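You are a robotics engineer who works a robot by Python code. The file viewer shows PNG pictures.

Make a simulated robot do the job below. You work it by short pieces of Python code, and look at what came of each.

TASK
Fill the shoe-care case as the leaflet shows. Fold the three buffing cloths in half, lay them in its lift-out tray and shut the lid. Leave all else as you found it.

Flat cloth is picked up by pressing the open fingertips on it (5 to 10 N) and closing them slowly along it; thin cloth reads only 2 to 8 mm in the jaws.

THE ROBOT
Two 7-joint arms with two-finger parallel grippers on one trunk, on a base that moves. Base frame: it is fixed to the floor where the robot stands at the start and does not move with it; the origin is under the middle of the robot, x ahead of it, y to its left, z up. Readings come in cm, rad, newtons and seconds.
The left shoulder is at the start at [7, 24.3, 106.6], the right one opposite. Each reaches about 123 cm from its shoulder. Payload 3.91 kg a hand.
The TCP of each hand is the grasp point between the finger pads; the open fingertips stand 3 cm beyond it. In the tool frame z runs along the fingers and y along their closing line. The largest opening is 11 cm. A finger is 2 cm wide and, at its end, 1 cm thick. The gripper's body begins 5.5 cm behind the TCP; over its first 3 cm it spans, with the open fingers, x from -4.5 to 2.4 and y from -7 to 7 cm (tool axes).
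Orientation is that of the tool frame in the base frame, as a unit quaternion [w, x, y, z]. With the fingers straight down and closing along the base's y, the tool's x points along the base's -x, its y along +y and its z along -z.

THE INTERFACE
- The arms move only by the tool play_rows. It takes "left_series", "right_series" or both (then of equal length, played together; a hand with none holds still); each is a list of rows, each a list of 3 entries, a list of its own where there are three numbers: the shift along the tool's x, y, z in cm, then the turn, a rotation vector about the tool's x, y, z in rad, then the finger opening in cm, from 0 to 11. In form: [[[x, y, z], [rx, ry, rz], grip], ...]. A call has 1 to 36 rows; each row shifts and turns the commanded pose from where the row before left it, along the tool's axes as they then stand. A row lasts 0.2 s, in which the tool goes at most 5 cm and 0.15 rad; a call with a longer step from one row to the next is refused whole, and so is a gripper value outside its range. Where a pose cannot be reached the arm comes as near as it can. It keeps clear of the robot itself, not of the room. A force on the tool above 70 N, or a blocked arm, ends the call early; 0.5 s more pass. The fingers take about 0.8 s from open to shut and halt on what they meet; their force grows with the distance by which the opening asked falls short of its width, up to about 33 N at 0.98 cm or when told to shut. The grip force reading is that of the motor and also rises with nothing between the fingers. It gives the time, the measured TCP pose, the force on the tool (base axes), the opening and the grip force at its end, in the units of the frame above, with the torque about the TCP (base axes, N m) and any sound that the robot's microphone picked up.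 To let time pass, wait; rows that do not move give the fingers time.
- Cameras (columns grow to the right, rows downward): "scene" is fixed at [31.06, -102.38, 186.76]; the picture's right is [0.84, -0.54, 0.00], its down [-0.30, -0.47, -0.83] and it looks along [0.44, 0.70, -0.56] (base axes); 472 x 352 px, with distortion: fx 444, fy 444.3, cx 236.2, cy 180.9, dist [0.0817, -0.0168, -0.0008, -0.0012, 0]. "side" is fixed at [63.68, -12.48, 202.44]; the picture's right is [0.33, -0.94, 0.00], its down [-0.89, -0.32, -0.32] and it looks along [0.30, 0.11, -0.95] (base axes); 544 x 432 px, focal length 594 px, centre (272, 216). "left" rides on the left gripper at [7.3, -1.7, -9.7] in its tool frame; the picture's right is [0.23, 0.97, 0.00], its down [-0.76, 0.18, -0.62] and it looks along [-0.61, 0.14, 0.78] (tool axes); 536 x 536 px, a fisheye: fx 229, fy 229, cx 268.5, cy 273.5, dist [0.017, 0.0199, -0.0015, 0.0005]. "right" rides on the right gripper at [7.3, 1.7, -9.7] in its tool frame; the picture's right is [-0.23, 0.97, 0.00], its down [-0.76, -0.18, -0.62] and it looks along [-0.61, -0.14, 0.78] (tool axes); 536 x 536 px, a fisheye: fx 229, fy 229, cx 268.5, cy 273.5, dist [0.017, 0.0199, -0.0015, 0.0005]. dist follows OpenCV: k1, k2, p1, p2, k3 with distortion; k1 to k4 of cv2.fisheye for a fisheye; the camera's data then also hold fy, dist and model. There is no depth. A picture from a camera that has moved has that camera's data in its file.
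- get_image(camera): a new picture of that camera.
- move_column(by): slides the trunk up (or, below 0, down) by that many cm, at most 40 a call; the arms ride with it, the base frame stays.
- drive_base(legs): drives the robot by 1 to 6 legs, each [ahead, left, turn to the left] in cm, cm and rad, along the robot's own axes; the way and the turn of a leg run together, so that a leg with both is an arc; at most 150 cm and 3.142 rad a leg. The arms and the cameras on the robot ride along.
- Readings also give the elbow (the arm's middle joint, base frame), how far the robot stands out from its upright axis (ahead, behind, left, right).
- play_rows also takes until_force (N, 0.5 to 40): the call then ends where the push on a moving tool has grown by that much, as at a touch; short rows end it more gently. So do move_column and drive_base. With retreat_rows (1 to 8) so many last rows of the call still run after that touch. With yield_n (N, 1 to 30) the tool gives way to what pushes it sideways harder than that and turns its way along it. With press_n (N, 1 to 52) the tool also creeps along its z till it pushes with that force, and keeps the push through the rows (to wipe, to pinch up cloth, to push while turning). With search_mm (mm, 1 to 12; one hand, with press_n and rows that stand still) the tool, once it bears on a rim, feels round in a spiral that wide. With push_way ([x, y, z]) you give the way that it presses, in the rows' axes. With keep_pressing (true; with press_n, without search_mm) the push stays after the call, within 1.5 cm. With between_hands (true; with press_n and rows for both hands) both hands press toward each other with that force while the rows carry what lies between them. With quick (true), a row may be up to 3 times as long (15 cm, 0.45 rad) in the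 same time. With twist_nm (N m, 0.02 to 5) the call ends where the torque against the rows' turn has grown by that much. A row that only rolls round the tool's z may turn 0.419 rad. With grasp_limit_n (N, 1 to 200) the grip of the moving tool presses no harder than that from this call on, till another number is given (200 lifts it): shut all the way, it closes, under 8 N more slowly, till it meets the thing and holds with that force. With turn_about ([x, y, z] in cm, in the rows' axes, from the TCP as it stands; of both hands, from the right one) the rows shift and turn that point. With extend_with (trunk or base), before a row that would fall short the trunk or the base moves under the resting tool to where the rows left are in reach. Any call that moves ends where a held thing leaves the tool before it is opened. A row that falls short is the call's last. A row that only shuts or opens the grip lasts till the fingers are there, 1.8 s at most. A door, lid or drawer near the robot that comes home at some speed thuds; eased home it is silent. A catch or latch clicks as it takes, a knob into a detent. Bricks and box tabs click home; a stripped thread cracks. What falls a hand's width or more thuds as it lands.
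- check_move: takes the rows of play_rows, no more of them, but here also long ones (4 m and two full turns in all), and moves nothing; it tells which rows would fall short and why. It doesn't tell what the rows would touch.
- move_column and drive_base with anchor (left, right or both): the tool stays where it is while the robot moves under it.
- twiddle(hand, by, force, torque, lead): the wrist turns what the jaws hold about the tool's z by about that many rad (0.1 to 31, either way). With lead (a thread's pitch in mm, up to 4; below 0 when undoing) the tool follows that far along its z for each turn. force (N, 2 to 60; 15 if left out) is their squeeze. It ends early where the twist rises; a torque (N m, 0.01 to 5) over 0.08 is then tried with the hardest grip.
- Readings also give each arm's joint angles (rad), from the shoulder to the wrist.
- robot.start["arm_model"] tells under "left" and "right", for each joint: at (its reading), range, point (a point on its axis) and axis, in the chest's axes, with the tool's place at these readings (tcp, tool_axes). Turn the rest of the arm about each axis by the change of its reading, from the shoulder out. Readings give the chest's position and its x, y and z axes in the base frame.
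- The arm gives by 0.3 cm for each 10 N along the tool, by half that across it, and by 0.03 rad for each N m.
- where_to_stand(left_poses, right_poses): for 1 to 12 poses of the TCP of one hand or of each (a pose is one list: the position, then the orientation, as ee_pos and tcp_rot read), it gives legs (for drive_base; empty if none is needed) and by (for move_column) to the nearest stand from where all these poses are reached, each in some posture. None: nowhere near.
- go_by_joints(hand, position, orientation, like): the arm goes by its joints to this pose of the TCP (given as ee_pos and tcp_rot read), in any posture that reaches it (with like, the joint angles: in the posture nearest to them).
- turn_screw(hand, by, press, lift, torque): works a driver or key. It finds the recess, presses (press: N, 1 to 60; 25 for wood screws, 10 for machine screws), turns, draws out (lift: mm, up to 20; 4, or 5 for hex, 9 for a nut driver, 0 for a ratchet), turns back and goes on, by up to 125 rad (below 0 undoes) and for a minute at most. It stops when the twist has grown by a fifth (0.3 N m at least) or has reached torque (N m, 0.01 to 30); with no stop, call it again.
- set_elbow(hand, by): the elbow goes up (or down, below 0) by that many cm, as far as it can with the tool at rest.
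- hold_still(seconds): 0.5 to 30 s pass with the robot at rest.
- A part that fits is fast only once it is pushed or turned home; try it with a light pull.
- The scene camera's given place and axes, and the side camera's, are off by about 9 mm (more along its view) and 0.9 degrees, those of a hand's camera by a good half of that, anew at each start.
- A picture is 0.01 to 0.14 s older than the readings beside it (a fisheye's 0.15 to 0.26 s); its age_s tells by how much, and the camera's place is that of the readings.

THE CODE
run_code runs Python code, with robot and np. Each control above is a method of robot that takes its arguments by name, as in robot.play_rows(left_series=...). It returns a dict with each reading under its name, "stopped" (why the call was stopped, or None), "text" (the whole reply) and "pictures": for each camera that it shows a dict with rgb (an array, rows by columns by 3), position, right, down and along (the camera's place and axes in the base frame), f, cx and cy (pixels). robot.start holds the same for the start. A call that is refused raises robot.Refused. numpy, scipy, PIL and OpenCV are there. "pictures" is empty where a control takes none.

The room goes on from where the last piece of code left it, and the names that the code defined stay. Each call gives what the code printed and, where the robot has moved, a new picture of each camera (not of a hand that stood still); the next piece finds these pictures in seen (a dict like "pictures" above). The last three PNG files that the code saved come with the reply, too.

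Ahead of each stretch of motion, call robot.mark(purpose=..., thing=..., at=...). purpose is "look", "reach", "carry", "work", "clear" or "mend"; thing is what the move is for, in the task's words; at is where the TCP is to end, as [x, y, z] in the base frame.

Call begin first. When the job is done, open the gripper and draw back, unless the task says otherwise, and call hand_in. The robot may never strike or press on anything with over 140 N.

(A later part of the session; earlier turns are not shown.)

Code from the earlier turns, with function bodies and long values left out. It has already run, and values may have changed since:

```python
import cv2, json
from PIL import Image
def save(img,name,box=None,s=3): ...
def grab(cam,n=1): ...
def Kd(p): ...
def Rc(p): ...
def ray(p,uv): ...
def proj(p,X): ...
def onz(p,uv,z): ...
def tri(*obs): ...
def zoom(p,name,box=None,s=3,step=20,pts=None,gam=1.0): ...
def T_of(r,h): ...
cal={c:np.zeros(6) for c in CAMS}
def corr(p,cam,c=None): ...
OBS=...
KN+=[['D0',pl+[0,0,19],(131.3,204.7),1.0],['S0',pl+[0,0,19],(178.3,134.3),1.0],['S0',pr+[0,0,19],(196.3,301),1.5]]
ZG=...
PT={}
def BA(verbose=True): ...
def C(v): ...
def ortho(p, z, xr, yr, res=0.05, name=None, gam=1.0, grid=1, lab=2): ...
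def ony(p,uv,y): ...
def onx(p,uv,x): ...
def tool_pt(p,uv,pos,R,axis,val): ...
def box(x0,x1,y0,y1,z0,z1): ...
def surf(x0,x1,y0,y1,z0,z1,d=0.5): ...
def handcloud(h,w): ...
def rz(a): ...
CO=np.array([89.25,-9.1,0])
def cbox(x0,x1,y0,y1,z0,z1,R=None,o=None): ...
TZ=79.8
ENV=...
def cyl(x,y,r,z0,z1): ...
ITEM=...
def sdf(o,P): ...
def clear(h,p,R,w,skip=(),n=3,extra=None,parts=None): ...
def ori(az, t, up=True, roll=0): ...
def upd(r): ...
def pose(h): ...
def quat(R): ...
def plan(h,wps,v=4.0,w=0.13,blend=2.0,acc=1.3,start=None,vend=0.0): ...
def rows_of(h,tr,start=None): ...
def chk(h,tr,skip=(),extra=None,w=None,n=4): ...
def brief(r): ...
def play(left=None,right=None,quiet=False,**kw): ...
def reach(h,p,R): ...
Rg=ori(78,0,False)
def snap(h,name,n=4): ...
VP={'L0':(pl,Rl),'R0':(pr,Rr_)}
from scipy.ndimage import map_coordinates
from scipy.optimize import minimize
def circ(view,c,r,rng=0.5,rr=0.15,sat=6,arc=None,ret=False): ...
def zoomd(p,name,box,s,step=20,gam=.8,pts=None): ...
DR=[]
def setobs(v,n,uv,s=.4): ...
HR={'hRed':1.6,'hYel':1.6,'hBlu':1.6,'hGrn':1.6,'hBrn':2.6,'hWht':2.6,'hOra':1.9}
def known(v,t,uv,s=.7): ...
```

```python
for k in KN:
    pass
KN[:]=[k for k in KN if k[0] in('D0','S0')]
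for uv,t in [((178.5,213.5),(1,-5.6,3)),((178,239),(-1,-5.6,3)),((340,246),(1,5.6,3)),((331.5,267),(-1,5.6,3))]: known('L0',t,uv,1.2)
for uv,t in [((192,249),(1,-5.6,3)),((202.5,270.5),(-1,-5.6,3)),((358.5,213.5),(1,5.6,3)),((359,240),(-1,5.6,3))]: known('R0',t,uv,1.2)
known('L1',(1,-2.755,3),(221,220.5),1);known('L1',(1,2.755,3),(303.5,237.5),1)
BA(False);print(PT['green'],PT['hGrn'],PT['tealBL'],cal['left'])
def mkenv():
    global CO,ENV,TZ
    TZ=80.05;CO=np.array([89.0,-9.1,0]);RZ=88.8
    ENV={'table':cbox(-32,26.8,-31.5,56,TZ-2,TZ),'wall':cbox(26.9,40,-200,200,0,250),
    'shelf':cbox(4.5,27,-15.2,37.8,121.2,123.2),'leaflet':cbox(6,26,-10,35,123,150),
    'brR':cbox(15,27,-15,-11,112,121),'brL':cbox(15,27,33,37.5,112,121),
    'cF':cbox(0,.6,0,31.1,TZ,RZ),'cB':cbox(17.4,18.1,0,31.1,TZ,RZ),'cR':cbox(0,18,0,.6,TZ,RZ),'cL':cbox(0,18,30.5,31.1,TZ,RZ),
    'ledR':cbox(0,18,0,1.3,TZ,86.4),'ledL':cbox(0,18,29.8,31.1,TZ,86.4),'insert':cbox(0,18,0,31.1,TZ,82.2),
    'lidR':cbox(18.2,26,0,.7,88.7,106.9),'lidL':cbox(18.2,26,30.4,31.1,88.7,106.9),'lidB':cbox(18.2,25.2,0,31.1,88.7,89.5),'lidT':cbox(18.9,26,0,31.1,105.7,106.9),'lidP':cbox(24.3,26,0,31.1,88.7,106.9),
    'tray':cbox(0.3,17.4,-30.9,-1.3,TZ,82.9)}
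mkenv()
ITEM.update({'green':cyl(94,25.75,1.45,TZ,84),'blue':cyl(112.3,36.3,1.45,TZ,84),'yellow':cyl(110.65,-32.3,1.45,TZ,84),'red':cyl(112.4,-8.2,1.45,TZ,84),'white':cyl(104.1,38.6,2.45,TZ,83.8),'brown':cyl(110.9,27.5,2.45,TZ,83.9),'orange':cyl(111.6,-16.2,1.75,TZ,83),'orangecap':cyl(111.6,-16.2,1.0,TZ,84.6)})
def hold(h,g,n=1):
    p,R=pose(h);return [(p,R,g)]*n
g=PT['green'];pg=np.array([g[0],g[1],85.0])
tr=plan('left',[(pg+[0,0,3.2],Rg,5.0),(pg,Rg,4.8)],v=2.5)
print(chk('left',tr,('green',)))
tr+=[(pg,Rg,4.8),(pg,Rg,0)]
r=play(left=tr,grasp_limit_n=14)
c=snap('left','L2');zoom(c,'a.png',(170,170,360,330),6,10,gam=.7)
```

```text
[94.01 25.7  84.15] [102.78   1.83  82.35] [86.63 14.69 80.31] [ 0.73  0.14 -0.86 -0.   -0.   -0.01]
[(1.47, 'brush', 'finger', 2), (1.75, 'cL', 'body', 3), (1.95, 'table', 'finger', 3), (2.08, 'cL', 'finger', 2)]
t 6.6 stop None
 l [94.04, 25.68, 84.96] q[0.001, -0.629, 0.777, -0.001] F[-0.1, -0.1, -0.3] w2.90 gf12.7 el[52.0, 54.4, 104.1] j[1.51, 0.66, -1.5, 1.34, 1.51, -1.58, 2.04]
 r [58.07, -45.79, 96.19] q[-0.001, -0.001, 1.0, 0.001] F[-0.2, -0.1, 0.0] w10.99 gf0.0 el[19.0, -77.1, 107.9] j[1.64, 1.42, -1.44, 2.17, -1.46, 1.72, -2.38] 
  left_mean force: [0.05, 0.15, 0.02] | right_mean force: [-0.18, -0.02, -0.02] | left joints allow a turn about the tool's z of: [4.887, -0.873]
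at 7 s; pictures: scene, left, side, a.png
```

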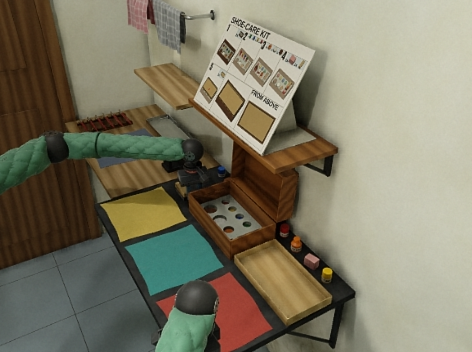

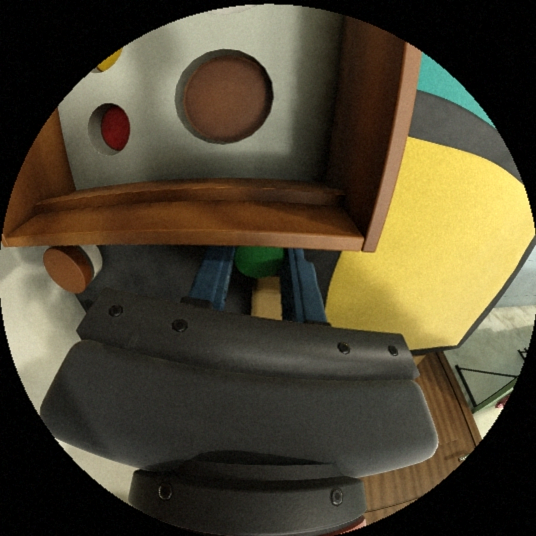

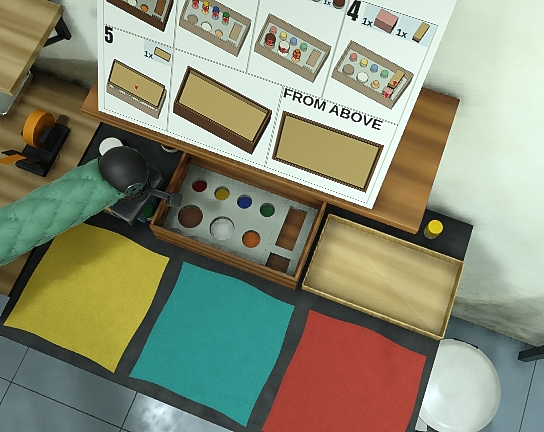

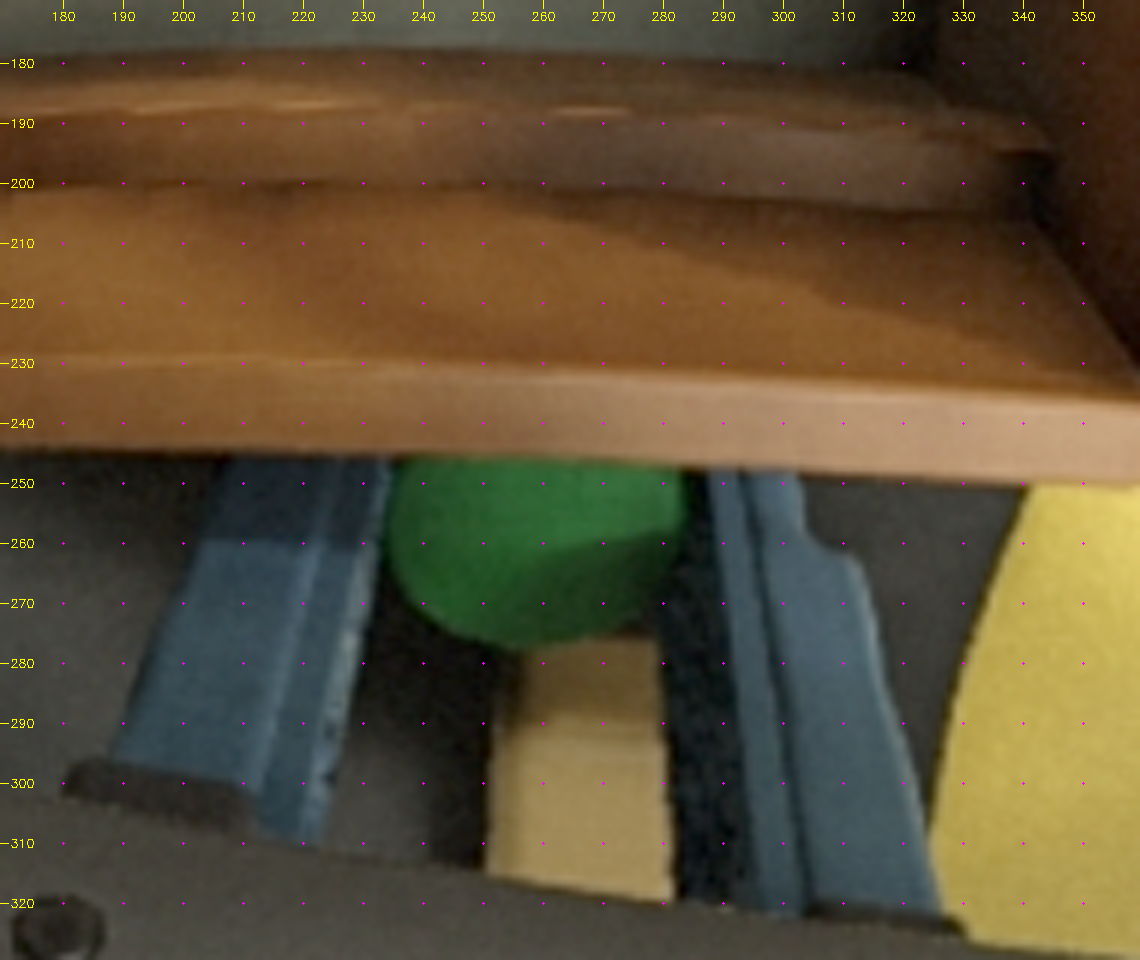

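```python
def load_cyl(h,c,r,z0,z1):
    p,R=pose(h);th=np.linspace(0,2*np.pi,16,endpoint=False)
    P=np.array([[c[0]+r*np.cos(a),c[1]+r*np.sin(a),z] for a in th for z in(z0,(z0+z1)/2,z1)])
    return np.c_[(P-p)@R,np.zeros(len(P))]
R0=ori(0,0,False)
hg=PT['hGrn']
ld=load_cyl('left',g,1.45,TZ,84)
tr=plan('left',[((94.0,25.9,94.0),Rg),((94.6,23,95.6),ori(70,0,False)),((101.5,4,94.5),ori(5,0,False)),((hg[0],hg[1],91),R0),((hg[0],hg[1],88.2),R0)],blend=2)
ck=chk('left',tr,('green','table'),ld,2.9);print(len(tr),ck);assert ck[0][0]>.6
robot.mark(purpose='carry',thing='green bottle',at=[hg[0],hg[1],85.8])
r=play(left=tr)
c=snap('left','L3');zoom(c,'a.png',(60,60,460,330),3.3,20,proj(c,[PT[n] for n in PT]),gam=.7)
```

```text
17 [(0.76, 'lidT', 'wrist', 16), (1.09, 'insert', 'load', 16), (1.43, 'brush', 'load', 0), (1.55, 'cL', 'load', 3)]
t 10.5 stop None
 l [102.69, 1.7, 88.29] q[0.0, 0.003, 1.0, -0.001] F[0.0, 0.2, -0.1] w2.90 gf12.4 el[60.8, 31.0, 106.7] j[1.57, 0.19, -1.52, 0.88, 1.54, -1.6, 0.68]
 r [58.06, -45.83, 96.2] q[-0.001, 0.0, 1.0, 0.001] F[0.0, -0.2, -0.2] w10.99 gf0.1 el[19.1, -77.1, 107.9] j[1.64, 1.41, -1.44, 2.17, -1.46, 1.72, -2.37] 
  left joints allow a turn about the tool's z of: [3.665, -2.269]
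at 10 s; pictures: scene, left, side, a.png
```

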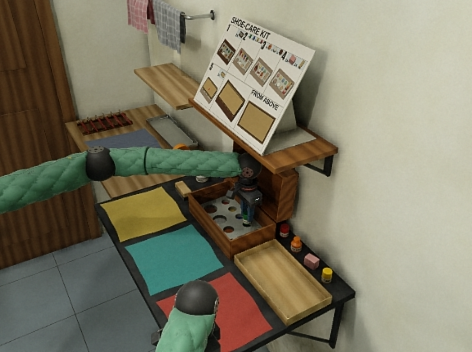

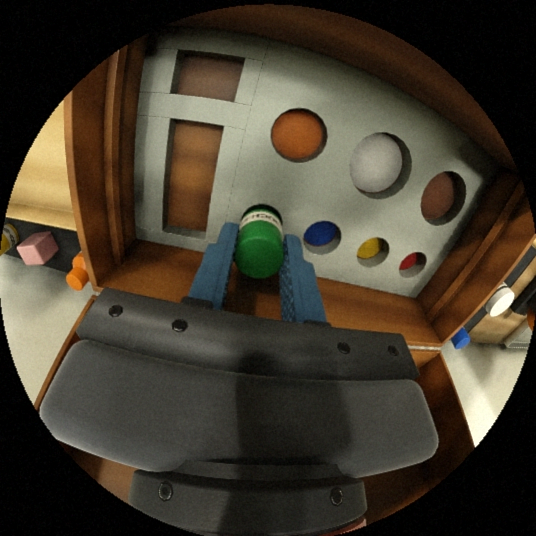

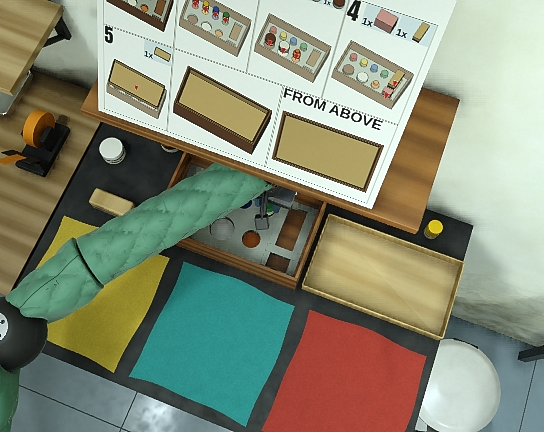

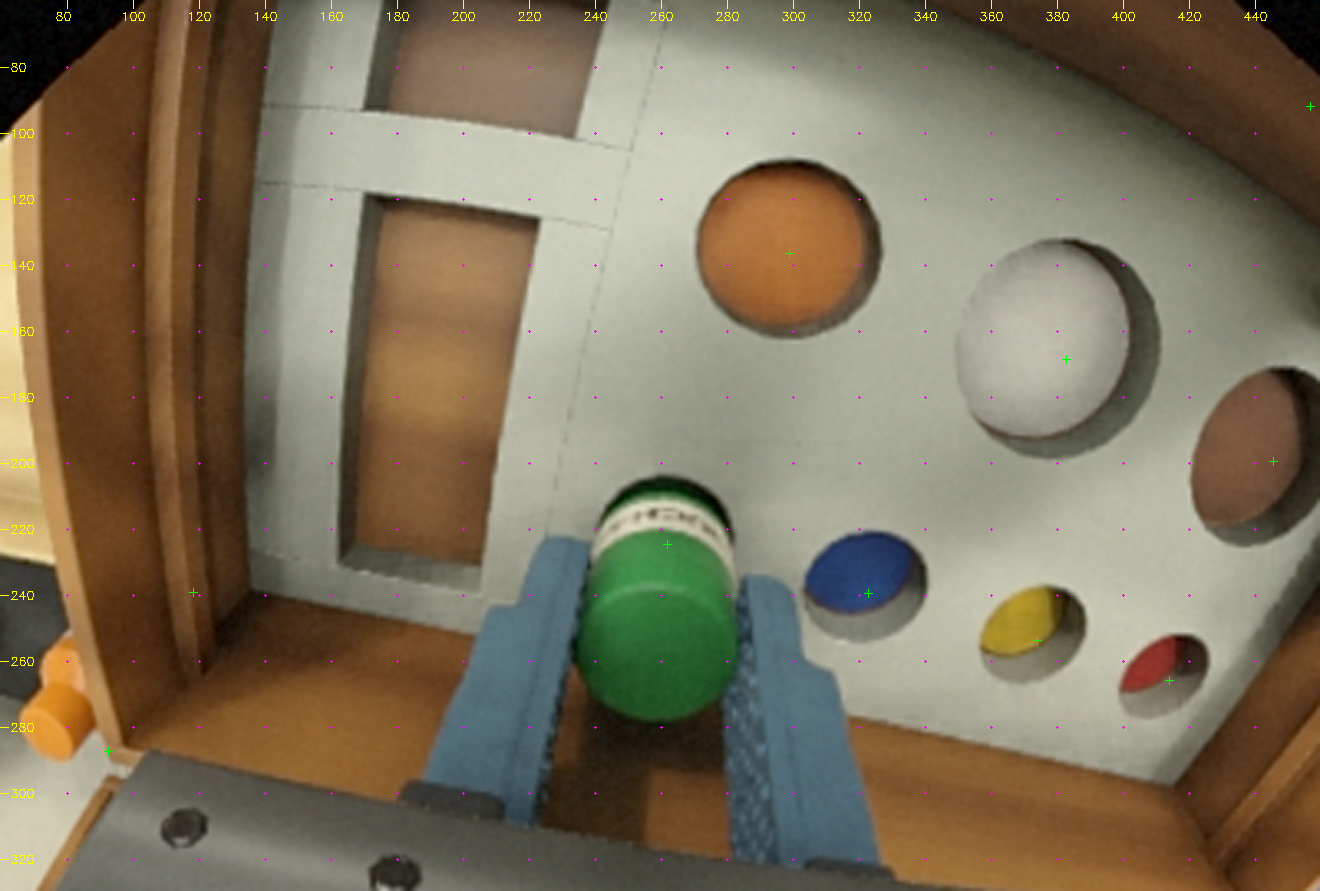

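```python
for v,ns in [('L3',{'hRed':(412,264),'hYel':(372.5,251),'hBlu':(322,237),'hBrn':(443,198),'hWht':(380,165),'hOra':(298.5,135)}),('L2',{'hRed':(109,128),'hBrn':(224,96)})]:
    for n,uv in ns.items():
        cc,rad,uv=circ(v,onz(C(v),uv,PT[n][2])[0],HR[n],.3,.08,3);print(v,n,cc,round(rad,2),uv,PT[n]);setobs(v,n,uv)
    if v=='L3': zoomd(C(v),'a.png',(200,90,480,300),4.5)
DR.clear()
known('L3',(1,-1.55,3),(238,224),1);known('L3',(1,1.55,3),(285.5,234),1)
BA()
p,R=pose('left')
cc,rad,uv=circ('L3',onz(C('L3'),(258.5,257),p[2]-.9)[0],1.45,.3,.1,3);print('bottle',cc,rad,p)
zoomd(C('L3'),'b.png',(210,190,320,300),9,10)
```

```text
L3 hRed [103.08  17.27  82.34] 1.61 [412.53 264.86] [103.13  17.5   82.34]
L3 hYel [102.93  12.12  82.35] 1.62 [372.94 252.43] [103.01  12.28  82.35]
L3 hBlu [102.79   6.95  82.35] 1.62 [322.09 237.99] [102.9    7.05  82.35]
L3 hBrn [95.89 16.48 82.35] 2.59 [443.97 199.09] [95.86 16.66 82.35]
L3 hWht [95.67  9.35 82.35] 2.61 [381.58 166.57] [95.77  9.49 82.35]
L3 hOra [95.48  2.79 82.35] 1.92 [298.89 135.4 ] [95.54  2.81 82.35]
L2 hRed [103.13  17.38  82.34] 1.62 [107.59 129.24] [103.13  17.5   82.34]
L2 hBrn [95.92 16.55 82.35] 2.62 [221.92  96.53] [95.86 16.66 82.35]
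scene [-0.07 -0.33  0.78] [-0.09  0.26 -0.42]
side [0.33 0.17 0.58] [-0.09  0.17 -0.23]
left [ 0.74  0.2  -0.79] [ 0.15 -0.26 -0.18]
right [-0.42 -0.21 -0.31] [-0.19 -0.11  0.53]
rms 0.6980535159662493
  res D0 caseFRtop [0.  1.5]
  res L0 yelTop [-1.9  0.6]
  res L0 known [-2.   1.6]
  res R0 caseFRbot [-1.6  0.5]
  res L1 yelFL [-1.6 -1.3]
  res L1 known [-1.4 -0.1]
  res L1 known [-2.4 -0.4]
  res D1 caseFLtop [-0.3  1.4]
  res D1 yelBL [ 0.8 -1.9]
brown [110.98  27.42  83.98]
caseBRtop [106.39  -9.75  88.93]
caseFLtop [89.47 21.97 88.94]
caseFRbot [88.86 -9.29 80.59]
caseFRtop [89.1  -9.09 88.92]
green [94.02 25.71 84.08]
hBlu [102.89   6.99  82.19]
hBrn [95.92 16.6  82.19]
hGrn [102.78   1.78  82.19]
hOra [95.52  2.82 82.19]
hRed [103.21  17.42  82.17]
hWht [95.73  9.44 82.2 ]
hYel [103.06  12.22  82.17]
redBL [ 86.   -13.44  80.24]
redBR [ 84.94 -38.56  80.25]
redFL [ 60.71 -12.2   80.26]
shelfBR [115.56 -24.34 123.2 ]
shelfFR [ 93.46 -23.86 123.21]
tableBR [115.08 -40.96  79.84]
tealBL [86.61 14.68 80.25]
tealBR [ 85.66 -10.37  80.26]
tealFL [61.43 15.96 80.25]
tealFR [60.36 -9.13 80.25]
trayBL [106.13 -10.8   82.98]
trayBR [105.34 -40.32  82.97]
trayFL [ 89.24 -10.57  82.98]
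trayFR [ 88.62 -40.04  82.97]
whtTop [104.19  38.5   83.6 ]
yelBL [87.31 42.76 80.25]
yelBR [86.38 17.76 80.25]
yelFL [62.08 44.13 80.27]
yelFR [61.04 19.09 80.25]
yelTop [110.37 -32.51  84.05]
bottle [102.55   1.73  87.39] 1.5314592084798395 [102.69   1.7   88.29]
at 10 s; pictures: a.png, b.png
```

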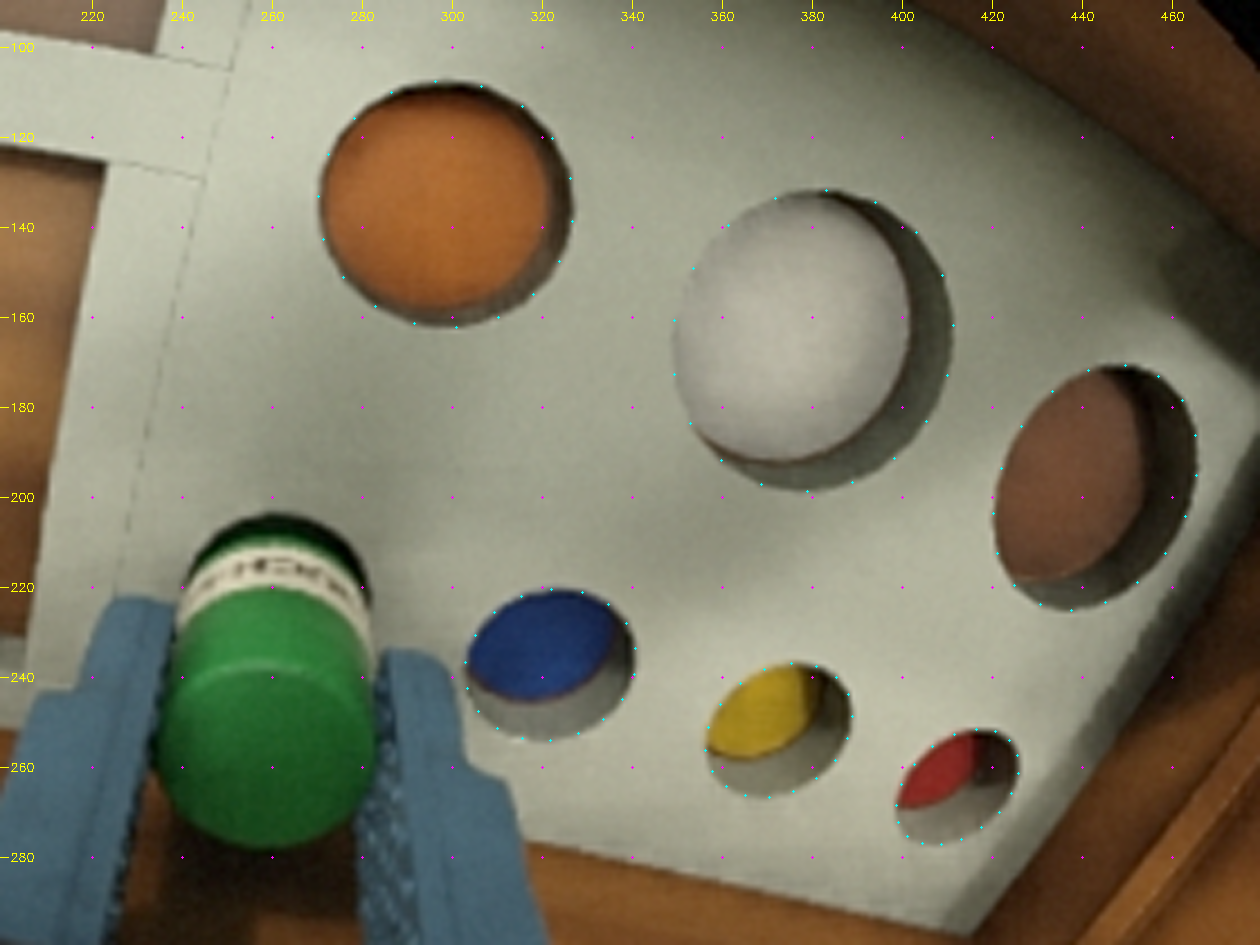

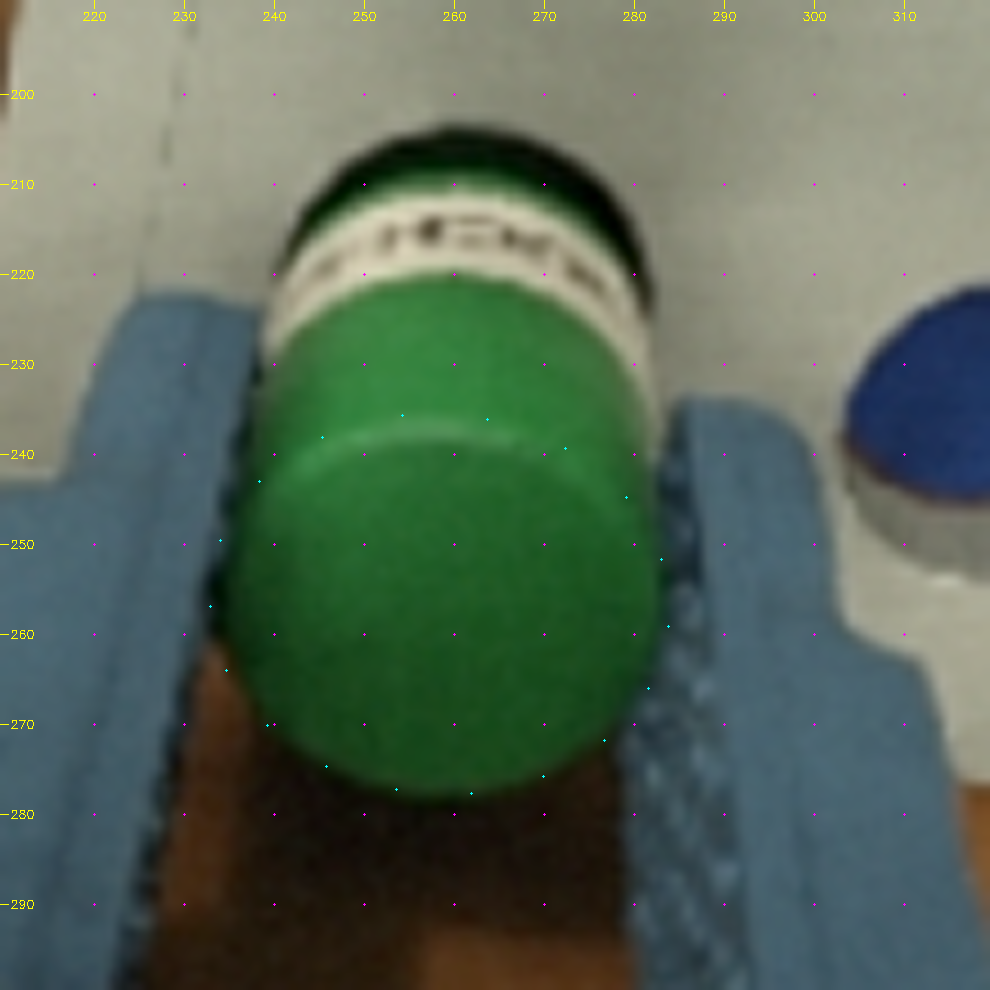

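```python
p,R=pose('left');t=np.array([p[0]+.15,p[1]+.05])
tr=[(np.r_[t,z],R0,0) for z in (87.9,87.5,87.1,86.7,86.3,86.0,85.75,85.55,85.35)]
r=play(left=tr,until_force=4)
```

```text
t 12.9 stop stopped in row 9 (left hand): the force on the tool changed by as much as was asked; the commanded pose now lies on the row's line, as far along as the tool got
 l [102.84, 1.86, 85.74] q[-0.001, -0.002, 1.0, -0.001] F[0.2, 0.3, -0.2] w2.90 gf12.8 el[60.8, 30.9, 105.2] j[1.54, 0.19, -1.52, 0.87, 1.52, -1.58, 0.69]
 r [58.09, -45.79, 96.17] q[-0.001, -0.001, 1.0, 0.001] F[-0.1, -0.1, 0.3] w10.99 gf0.1 el[19.1, -77.1, 107.8] j[1.64, 1.41, -1.44, 2.17, -1.46, 1.72, -2.37] 
  left joints allow a turn about the tool's z of: [3.665, -2.269] | stopped in row 9 (left hand): the force on the tool changed by as much as was asked; the commanded pose now lies on the row's line, as far along as the tool got
at 13 s; pictures: scene, left, side
```

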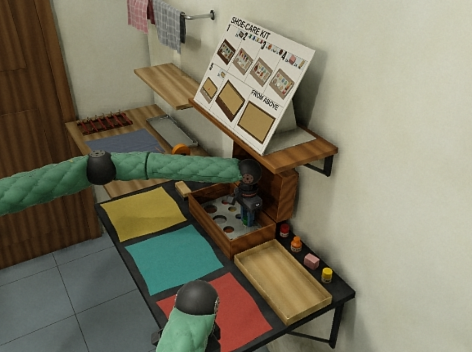

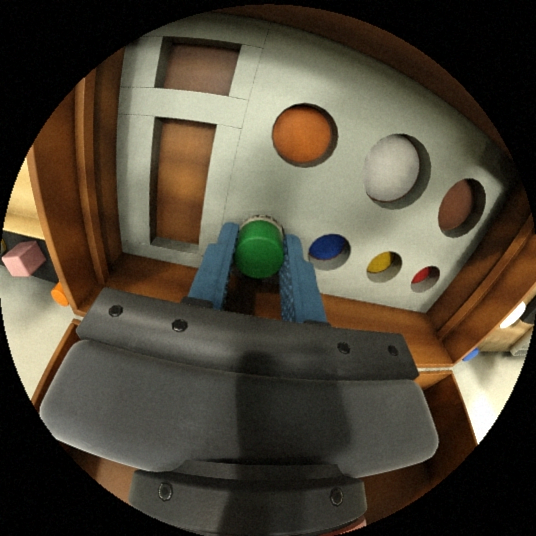

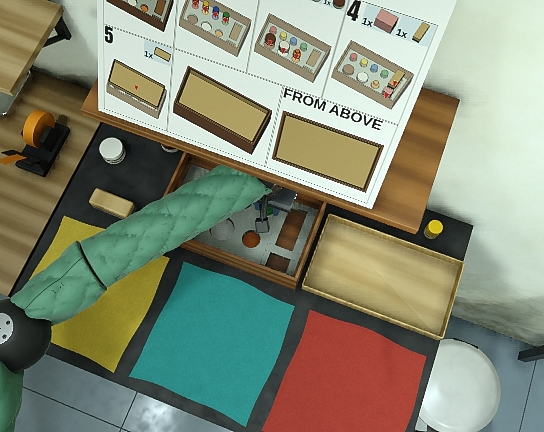

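```python
c=snap('left','L4')
zoom(C('L3'),'b.png',(420,260,536,380),8,10,gam=.8)
ortho(C('L3'),82.19,(89,108),(-10,6),0.02,'a.png',.7)
Sc=C('S0')
print('blue',onz(Sc,(220.8,168.5),84.05),tri((Sc,(220.8,168.5)),(C('L3'),(462,340))))
print('red',onz(Sc,(284.3,226),84.05),'yel',onz(Sc,(327,270.3),84.05))
print('orange',tri((Sc,(296.5,238.3)),(C('L3'),(75.5,282))))
print('wall pts',onz(Sc,[(221,165),(230,175),(290.5,230.5),(320,258),(340,277.5)],80.1))
```

```text
blue [[112.45  36.29  84.05]] (array([113.4 ,  37.83,  82.91]), [[0.1, -0.0], [0.2, -0.2]])
red [[112.26  -8.27  84.05]] yel [[110.49 -32.54  84.05]]
orange (array([111.24, -16.32,  84.81]), [[0.0, -0.0], [0.0, -0.1]])
wall pts [[117.14  44.05  80.1 ]
 [116.29  35.02  80.1 ]
 [115.75  -7.89  80.1 ]
 [115.4  -24.35  80.1 ]
 [114.94 -34.44  80.1 ]]
at 13 s; pictures: b.png, a.png
```

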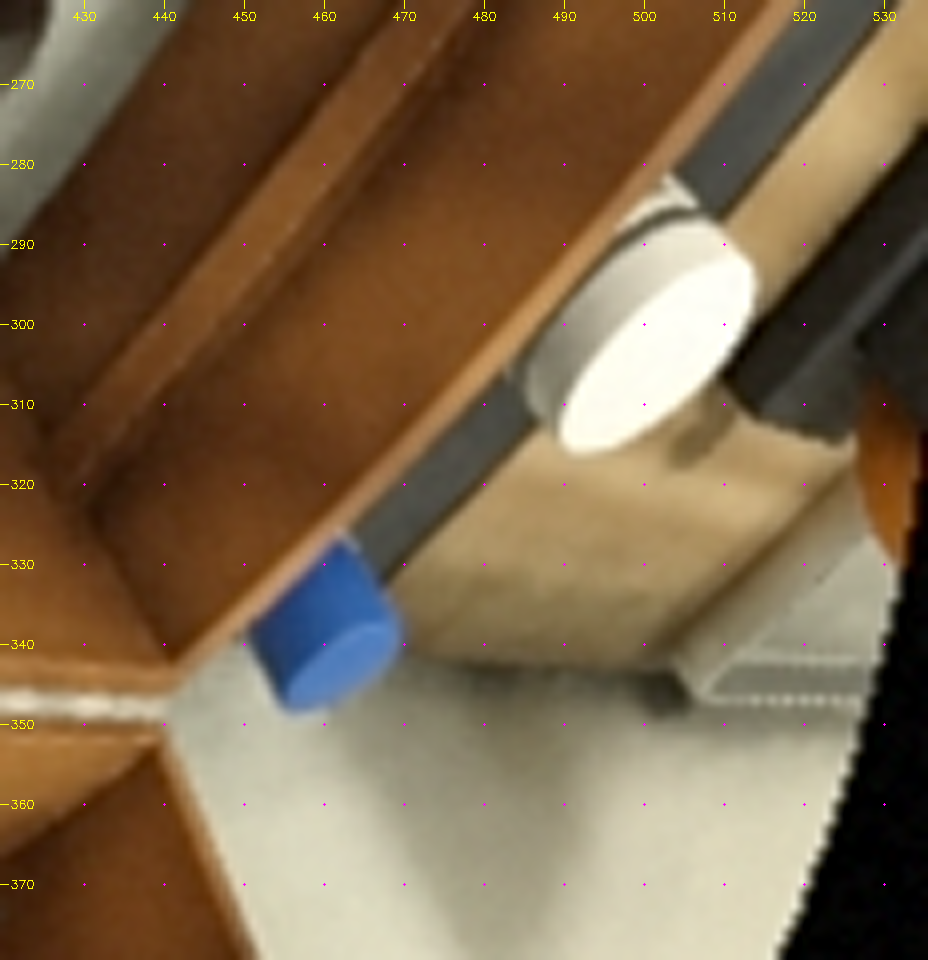

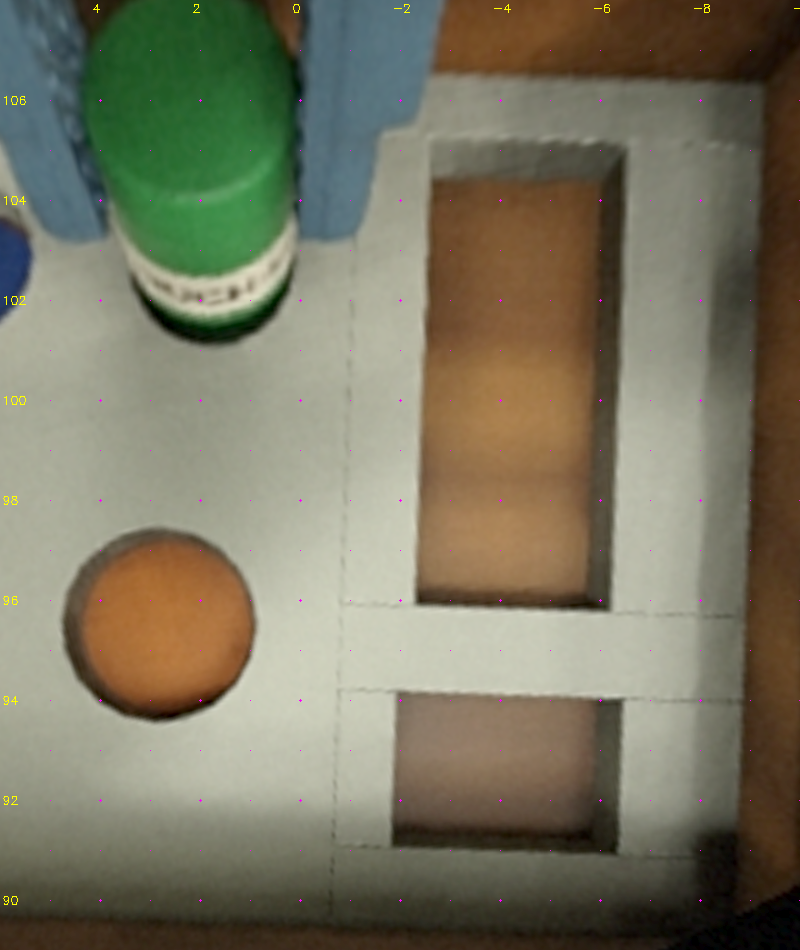

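```python
YAW=-0.029;CR=rz(YAW)
def mkenv():
    global CO,ENV,TZ
    TZ=80.15;CO=np.array([88.75,-9.3,0]);RZ=88.9
    ENV={'table':cbox(-32,26.8,-31.5,56,TZ-2,TZ),'wall':cbox(26.9,40,-200,200,0,250),
    'shelf':cbox(4.8,27,-15.2,37.8,121.2,123.2),'leaflet':cbox(6,26,-10,35,123,150),
    'brR':cbox(15,27,-15,-11,112,121),'brL':cbox(15,27,33,37.5,112,121),
    'cF':cbox(0,.6,0,31.3,TZ,RZ),'cB':cbox(17.65,18.25,0,31.3,TZ,RZ),'cR':cbox(0,18.25,0,.6,TZ,RZ),'cL':cbox(0,18.25,30.7,31.3,TZ,RZ),
    'ledR':cbox(0,18,0,1.25,85.5,86.4),'ledL':cbox(0,18,30.05,31.3,85.5,86.4),'insert':cbox(0,18,0,31.3,TZ,82.2),
    'lidR':cbox(18.3,26,0,.7,88.7,107.2),'lidL':cbox(18.3,26,30.6,31.3,88.7,107.2),'lidB':cbox(18.3,25.2,0,31.3,88.7,89.6),'lidT':cbox(19.0,26,0,31.3,106,107.2),'lidP':cbox(24.3,26,0,31.3,88.7,107.2),
    'tray':cbox(0.5,17.5,-30.9,-1.2,TZ,83.0)}
mkenv()
ITEM['green']=cyl(102.78,1.78,1.5,TZ,84.85);ITEM['blue']=cyl(112.45,36.3,1.5,TZ,84.05);ITEM['red']=cyl(112.26,-8.27,1.5,TZ,84.05)
ITEM['orange']=cyl(111.25,-16.3,1.8,TZ,83);ITEM['orangecap']=cyl(111.25,-16.3,1.0,TZ,84.85);ITEM['yellow']=cyl(110.45,-32.5,1.5,TZ,84.05)
Rb=ori(0,20,False);gb=np.array([112.45,36.3,82.9]);pb=gb-2.3*Rb[:,2]
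print(pb,clear('left',pb,Rb,5,('blue',)))
p,R=pose('left')
tr0=hold('left',4.3,2)
pre=pb+[-0.8,0,4.6]
tr=plan('left',[(p+[-.3,0,4],R0,4.4),((101.3,4,94.3),ori(0,3,False),4.6),((101.5,27,94.3),ori(0,15,False),5),((106,35,93),Rb,5),(pre,Rb,5)],blend=2.5,start=(p,R,4.3))
ck=chk('left',tr,('green','insert'));print(len(tr),ck);assert ck[0][0]>.6
robot.mark(purpose='clear',thing='green bottle',at=(p+[0,0,4]).tolist())
play(left=tr0,quiet=True)
robot.mark(purpose='reach',thing='blue bottle',at=pb.tolist())
r=play(left=tr)
c=snap('left','L5')
cc,rad,uv=circ('L5',[112.45,36.3,84.05],1.5,.6,.08);print(cc,rad);setobs('L5','blue',uv)
for n,g in(('whtTop',(104.19,38.5,83.7)),('brown',(110.98,27.42,83.9))):
    print(n,circ('L5',g,2.45,.6,.1))
zoomd(c,'a.png',(40,40,460,340),3)
```

```text
[111.66  36.3   85.06] [(1.75, 'table', 'finger'), (2.51, 'brown', 'finger'), (3.07, 'wall', 'body')]
15 [(0.69, 'lidT', 'wrist', 0), (2.27, 'cL', 'finger', 6), (2.83, 'blue', 'finger', 14), (2.83, 'brL', 'wrist', 7)]
t 17.1 stop None
 l [110.85, 36.39, 89.72] q[0.175, -0.001, 0.985, 0.001] F[-0.3, -0.2, 0.4] w4.92 gf0.0 el[55.0, 49.4, 106.0] j[1.56, 0.55, -1.48, 0.89, 1.39, -1.29, 0.35]
 r [58.07, -45.76, 96.2] q[-0.001, -0.001, 1.0, 0.001] F[0.0, -0.2, 0.0] w10.99 gf0.1 el[19.0, -77.1, 107.7] j[1.64, 1.42, -1.44, 2.17, -1.46, 1.72, -2.38] 
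  left joints allow a turn about the tool's z of: [3.316, -2.618]
[112.66  36.54  84.05] 1.4937254166693135
whtTop (array([104.23,  38.52,  83.7 ]), np.float64(2.4311299272835134), array([326.91, 126.44]))
brown (array([110.86,  27.83,  83.9 ]), np.float64(2.3874226750315612), array([154.31, 183.19]))
at 17 s; pictures: scene, left, side, a.png
```

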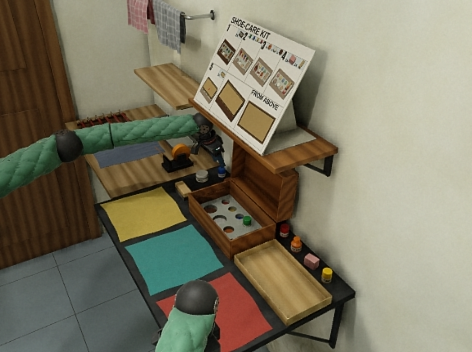

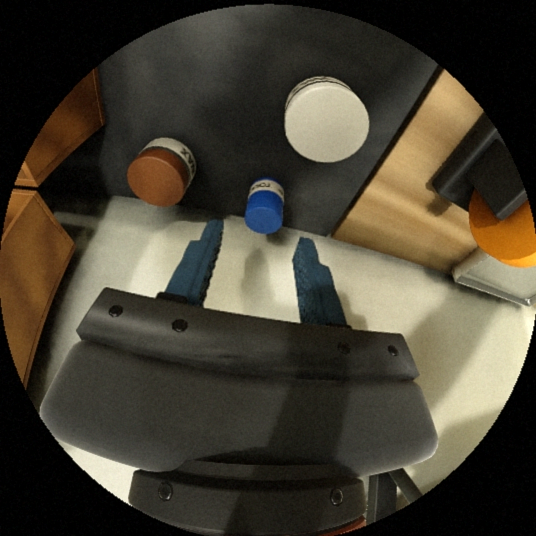

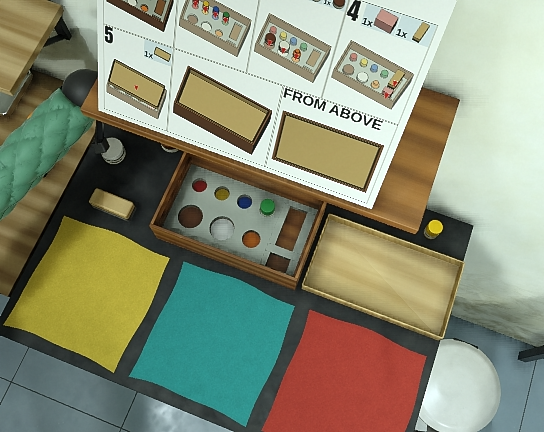

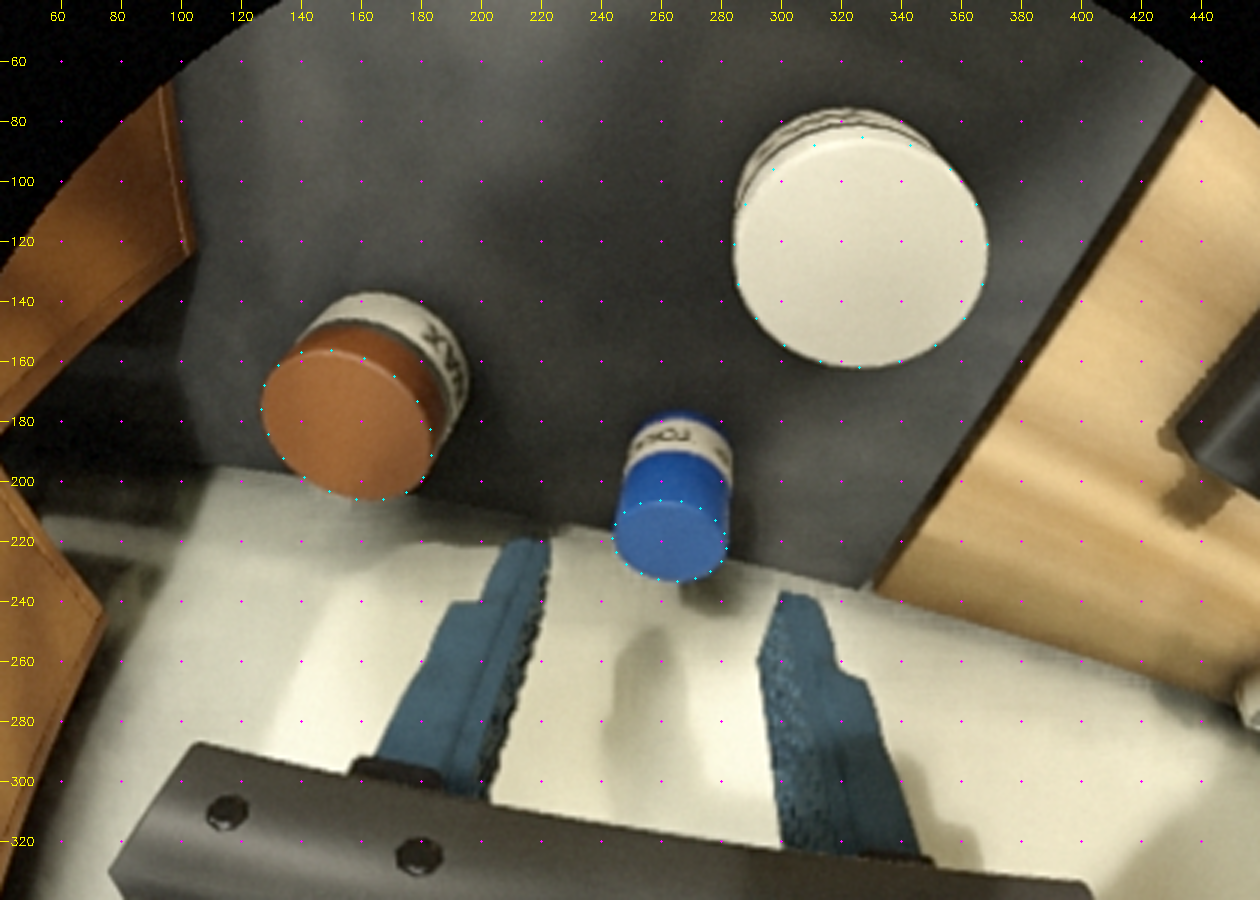

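```python
setobs('L5','whtTop',(326.91,126.44));setobs('L5','brown',(154.31,183.19));setobs('L3','blue',(461.5,342.7),1);setobs('S0','blue',(220.8,168.5),.8);setobs('L3','whtTop',(501.5,303.8),1)
ZG['bottle']=['green','yelTop','blue'];ZG['jar']=['whtTop','brown']
BA(False);print({n:PT[n] for n in('blue','whtTop','brown','hBlu','hGrn','tealBL')},cal['left'])
b=PT['blue'].copy();ITEM['blue']=cyl(b[0],b[1],1.5,TZ,84.05)
gb=np.array([b[0],b[1],82.9]);pb=gb-2.3*Rb[:,2]
tr=plan('left',[(pb+[-.3,0,2.5],Rb,4.8),(pb,Rb,4.6)],v=2.5);tr+=[(pb,Rb,4.6),(pb,Rb,0)]
r=play(left=tr)
assert 2.7<r['left_width']<3.1
c=snap('left','L6');cc,rad,uv=circ('L6',b,1.5,.4,.08);print('in hand',cc,rad)
zoomd(c,'a.png',(180,170,340,320),6,10)
```

```text
{'blue': array([112.82,  36.55,  83.9 ]), 'whtTop': array([104.34,  38.54,  83.5 ]), 'brown': array([111.23,  27.66,  83.53]), 'hBlu': array([102.95,   7.03,  82.06]), 'hGrn': array([102.83,   1.81,  82.06]), 'tealBL': array([86.65, 14.71, 80.15])} [ 0.68  0.2  -0.69  0.   -0.   -0.  ]
t 19.6 stop None
 l [112.06, 36.49, 85.13] q[0.173, -0.001, 0.985, -0.002] F[1.2, 0.3, 2.2] w2.90 gf12.2 el[55.8, 47.7, 103.6] j[1.5, 0.52, -1.46, 0.82, 1.37, -1.24, 0.31]
 r [58.07, -45.79, 96.18] q[-0.001, -0.001, 1.0, 0.001] F[0.0, -0.2, 0.0] w10.99 gf0.1 el[19.0, -77.1, 107.8] j[1.63, 1.42, -1.44, 2.17, -1.46, 1.72, -2.38] 
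  left_mean force: [-0.2, -0.12, 0.5] | right_mean force: [-0.02, -0.12, -0.01] | left joints allow a turn about the tool's z of: [3.142, -2.618]
in hand [113.13  36.53  83.9 ] 1.4364197826719456
at 20 s; pictures: scene, left, side, a.png
```

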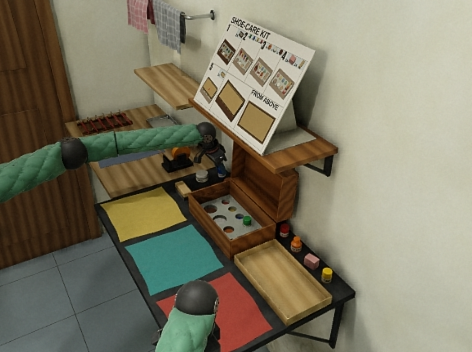

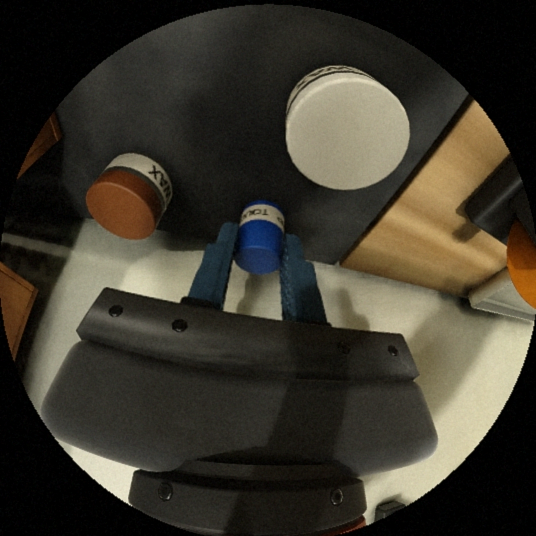

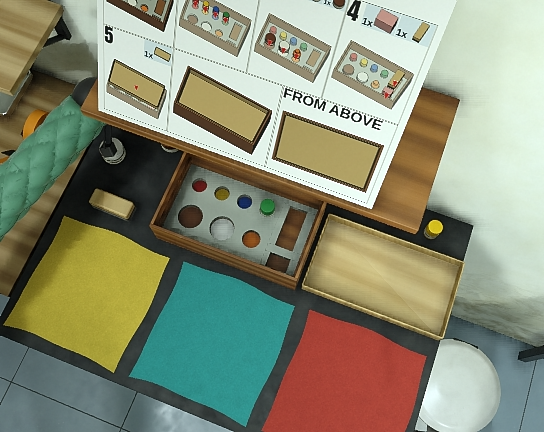

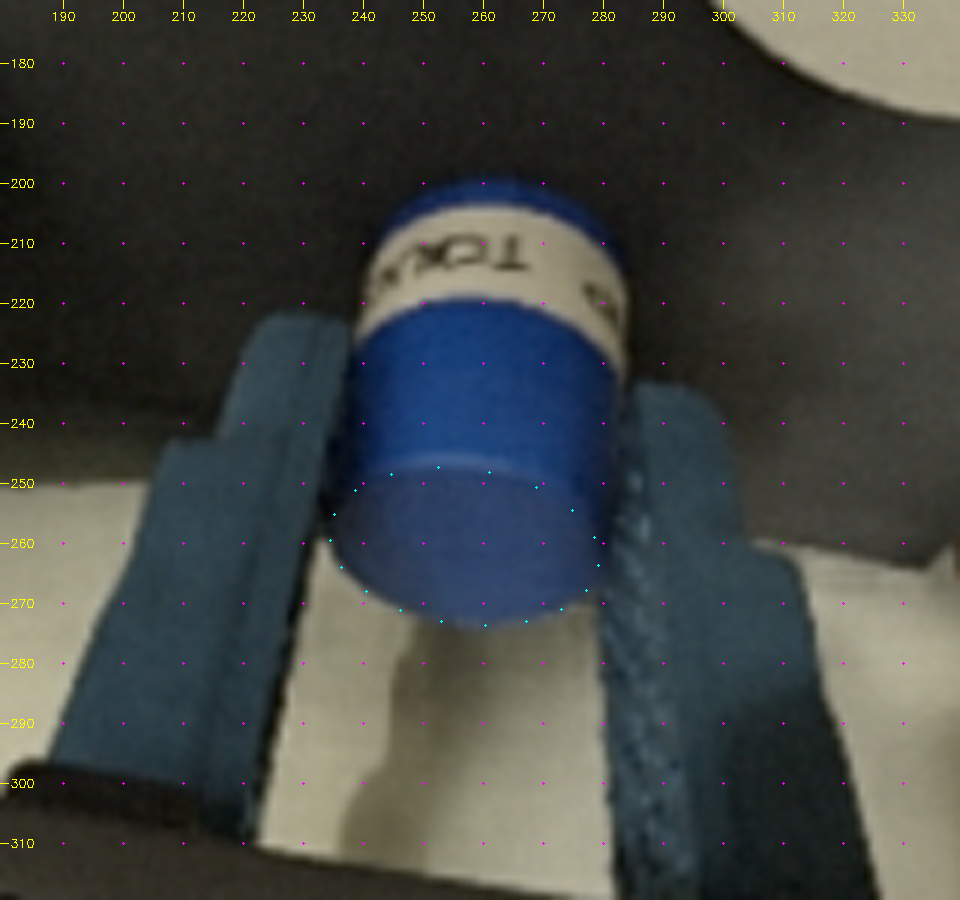

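```python
setobs('L6','blue',uv,.5)
for n in('whtTop','brown'):
    cc,rad,u=circ('L6',PT[n],2.45,.5,.1);print(n,cc,rad);setobs('L6',n,u)
for n in HR:
    if n=='hGrn':continue
    cc,rad,u=circ('L4',PT[n],HR[n],.3,.08,3);print(n,cc,rad);setobs('L4',n,u)
DR.clear()
BA(False);print({n:PT[n] for n in('blue','whtTop','brown','hBlu','hGrn','tealBL')},cal['left'][:3],np.degrees(cal['left'][3:]))
p,R=pose('left');off=p-PT['blue'];print(off)
hb=PT['hBlu'];ld=load_cyl('left',PT['blue'],1.5,TZ,84)
tg=np.array([hb[0]+off[0],hb[1]+off[1],p[2]+.75])
tr=plan('left',[(p+[-.8,0,5],R),((104.5,34,94.8),R),((101,26,95.3),R),((101.3,9,94.8),R),(tg+[0,0,5.5],R),(tg+[0,0,2.2],R)],blend=2.5)
ck=chk('left',tr,('blue','table','insert'),ld,2.9);print(len(tr),ck);assert ck[0][0]>.6
robot.mark(purpose='carry',thing='blue bottle',at=tg.tolist())
r=play(left=tr)
c=snap('left','L7')
for n in('hYel','hRed','hOra','hWht'):
    cc,rad,u=circ('L7',PT[n],HR[n],.3,.08,3);print(n,cc-PT[n],rad)
cc,rad,u=circ('L7',pose('left')[0]-off,1.5,.4,0);print('bottle',cc,hb)
cc,rad,u=circ('L7',[102.8,1.8,84.8],1.5,.4,0);print('green',cc,PT['hGrn'])
zoomd(c,'a.png',(130,100,420,320),4.5,10)
```

```text
whtTop [104.27  38.54  83.5 ] 2.495737819889175
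brown [111.28  27.37  83.53] 2.4955728313257888
hRed [103.07  17.62  82.05] 1.6206247686474002
hYel [102.97  12.42  82.04] 1.634658423608169
hBlu [102.85   7.19  82.06] 1.6397787587013486
hBrn [95.81 16.78 82.08] 2.627838373806672
hWht [95.65  9.55 82.07] 2.645177871010036
hOra [95.51  2.93 82.07] 1.9463719365007104
{'blue': array([112.75,  36.53,  84.06]), 'whtTop': array([104.26,  38.52,  83.63]), 'brown': array([111.11,  27.58,  83.67]), 'hBlu': array([102.86,   7.1 ,  82.15]), 'hGrn': array([102.75,   1.87,  82.15]), 'tealBL': array([86.63, 14.75, 80.18])} [ 0.69  0.21 -0.67] [ 0.24 -0.08 -0.09]
[-0.69 -0.04  1.07]
15 [(1.3, 'cL', 'load', 7), (1.44, 'green', 'finger', 14), (2.46, 'green', 'load', 12), (2.52, 'cB', 'load', 14)]
t 22.9 stop None
 l [101.96, 7.02, 87.9] q[0.175, 0.003, 0.985, -0.003] F[-0.2, 0.0, 0.0] w2.90 gf12.1 el[58.2, 42.0, 105.8] j[1.55, 0.4, -1.54, 1.24, 1.28, -1.34, 0.86]
 r [58.05, -45.8, 96.19] q[-0.001, 0.0, 1.0, 0.001] F[-0.2, 0.1, 0.0] w10.99 gf0.0 el[19.0, -77.1, 107.9] j[1.63, 1.41, -1.44, 2.17, -1.46, 1.72, -2.37] 
  left joints allow a turn about the tool's z of: [3.84, -2.269]
hYel [-0.47 -0.24  0.  ] 1.564734588376119
hRed [-0.5  -0.45  0.  ] 1.5543043390801723
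hOra [-0.15  0.1   0.  ] 1.8688703897048051
hWht [-0.19 -0.14  0.  ] 2.534692384183758
bottle [102.68   7.04  86.83] [102.86   7.1   82.15]
green [102.35   1.99  84.8 ] [102.75   1.87  82.15]
at 23 s; pictures: scene, left, side, a.png
```

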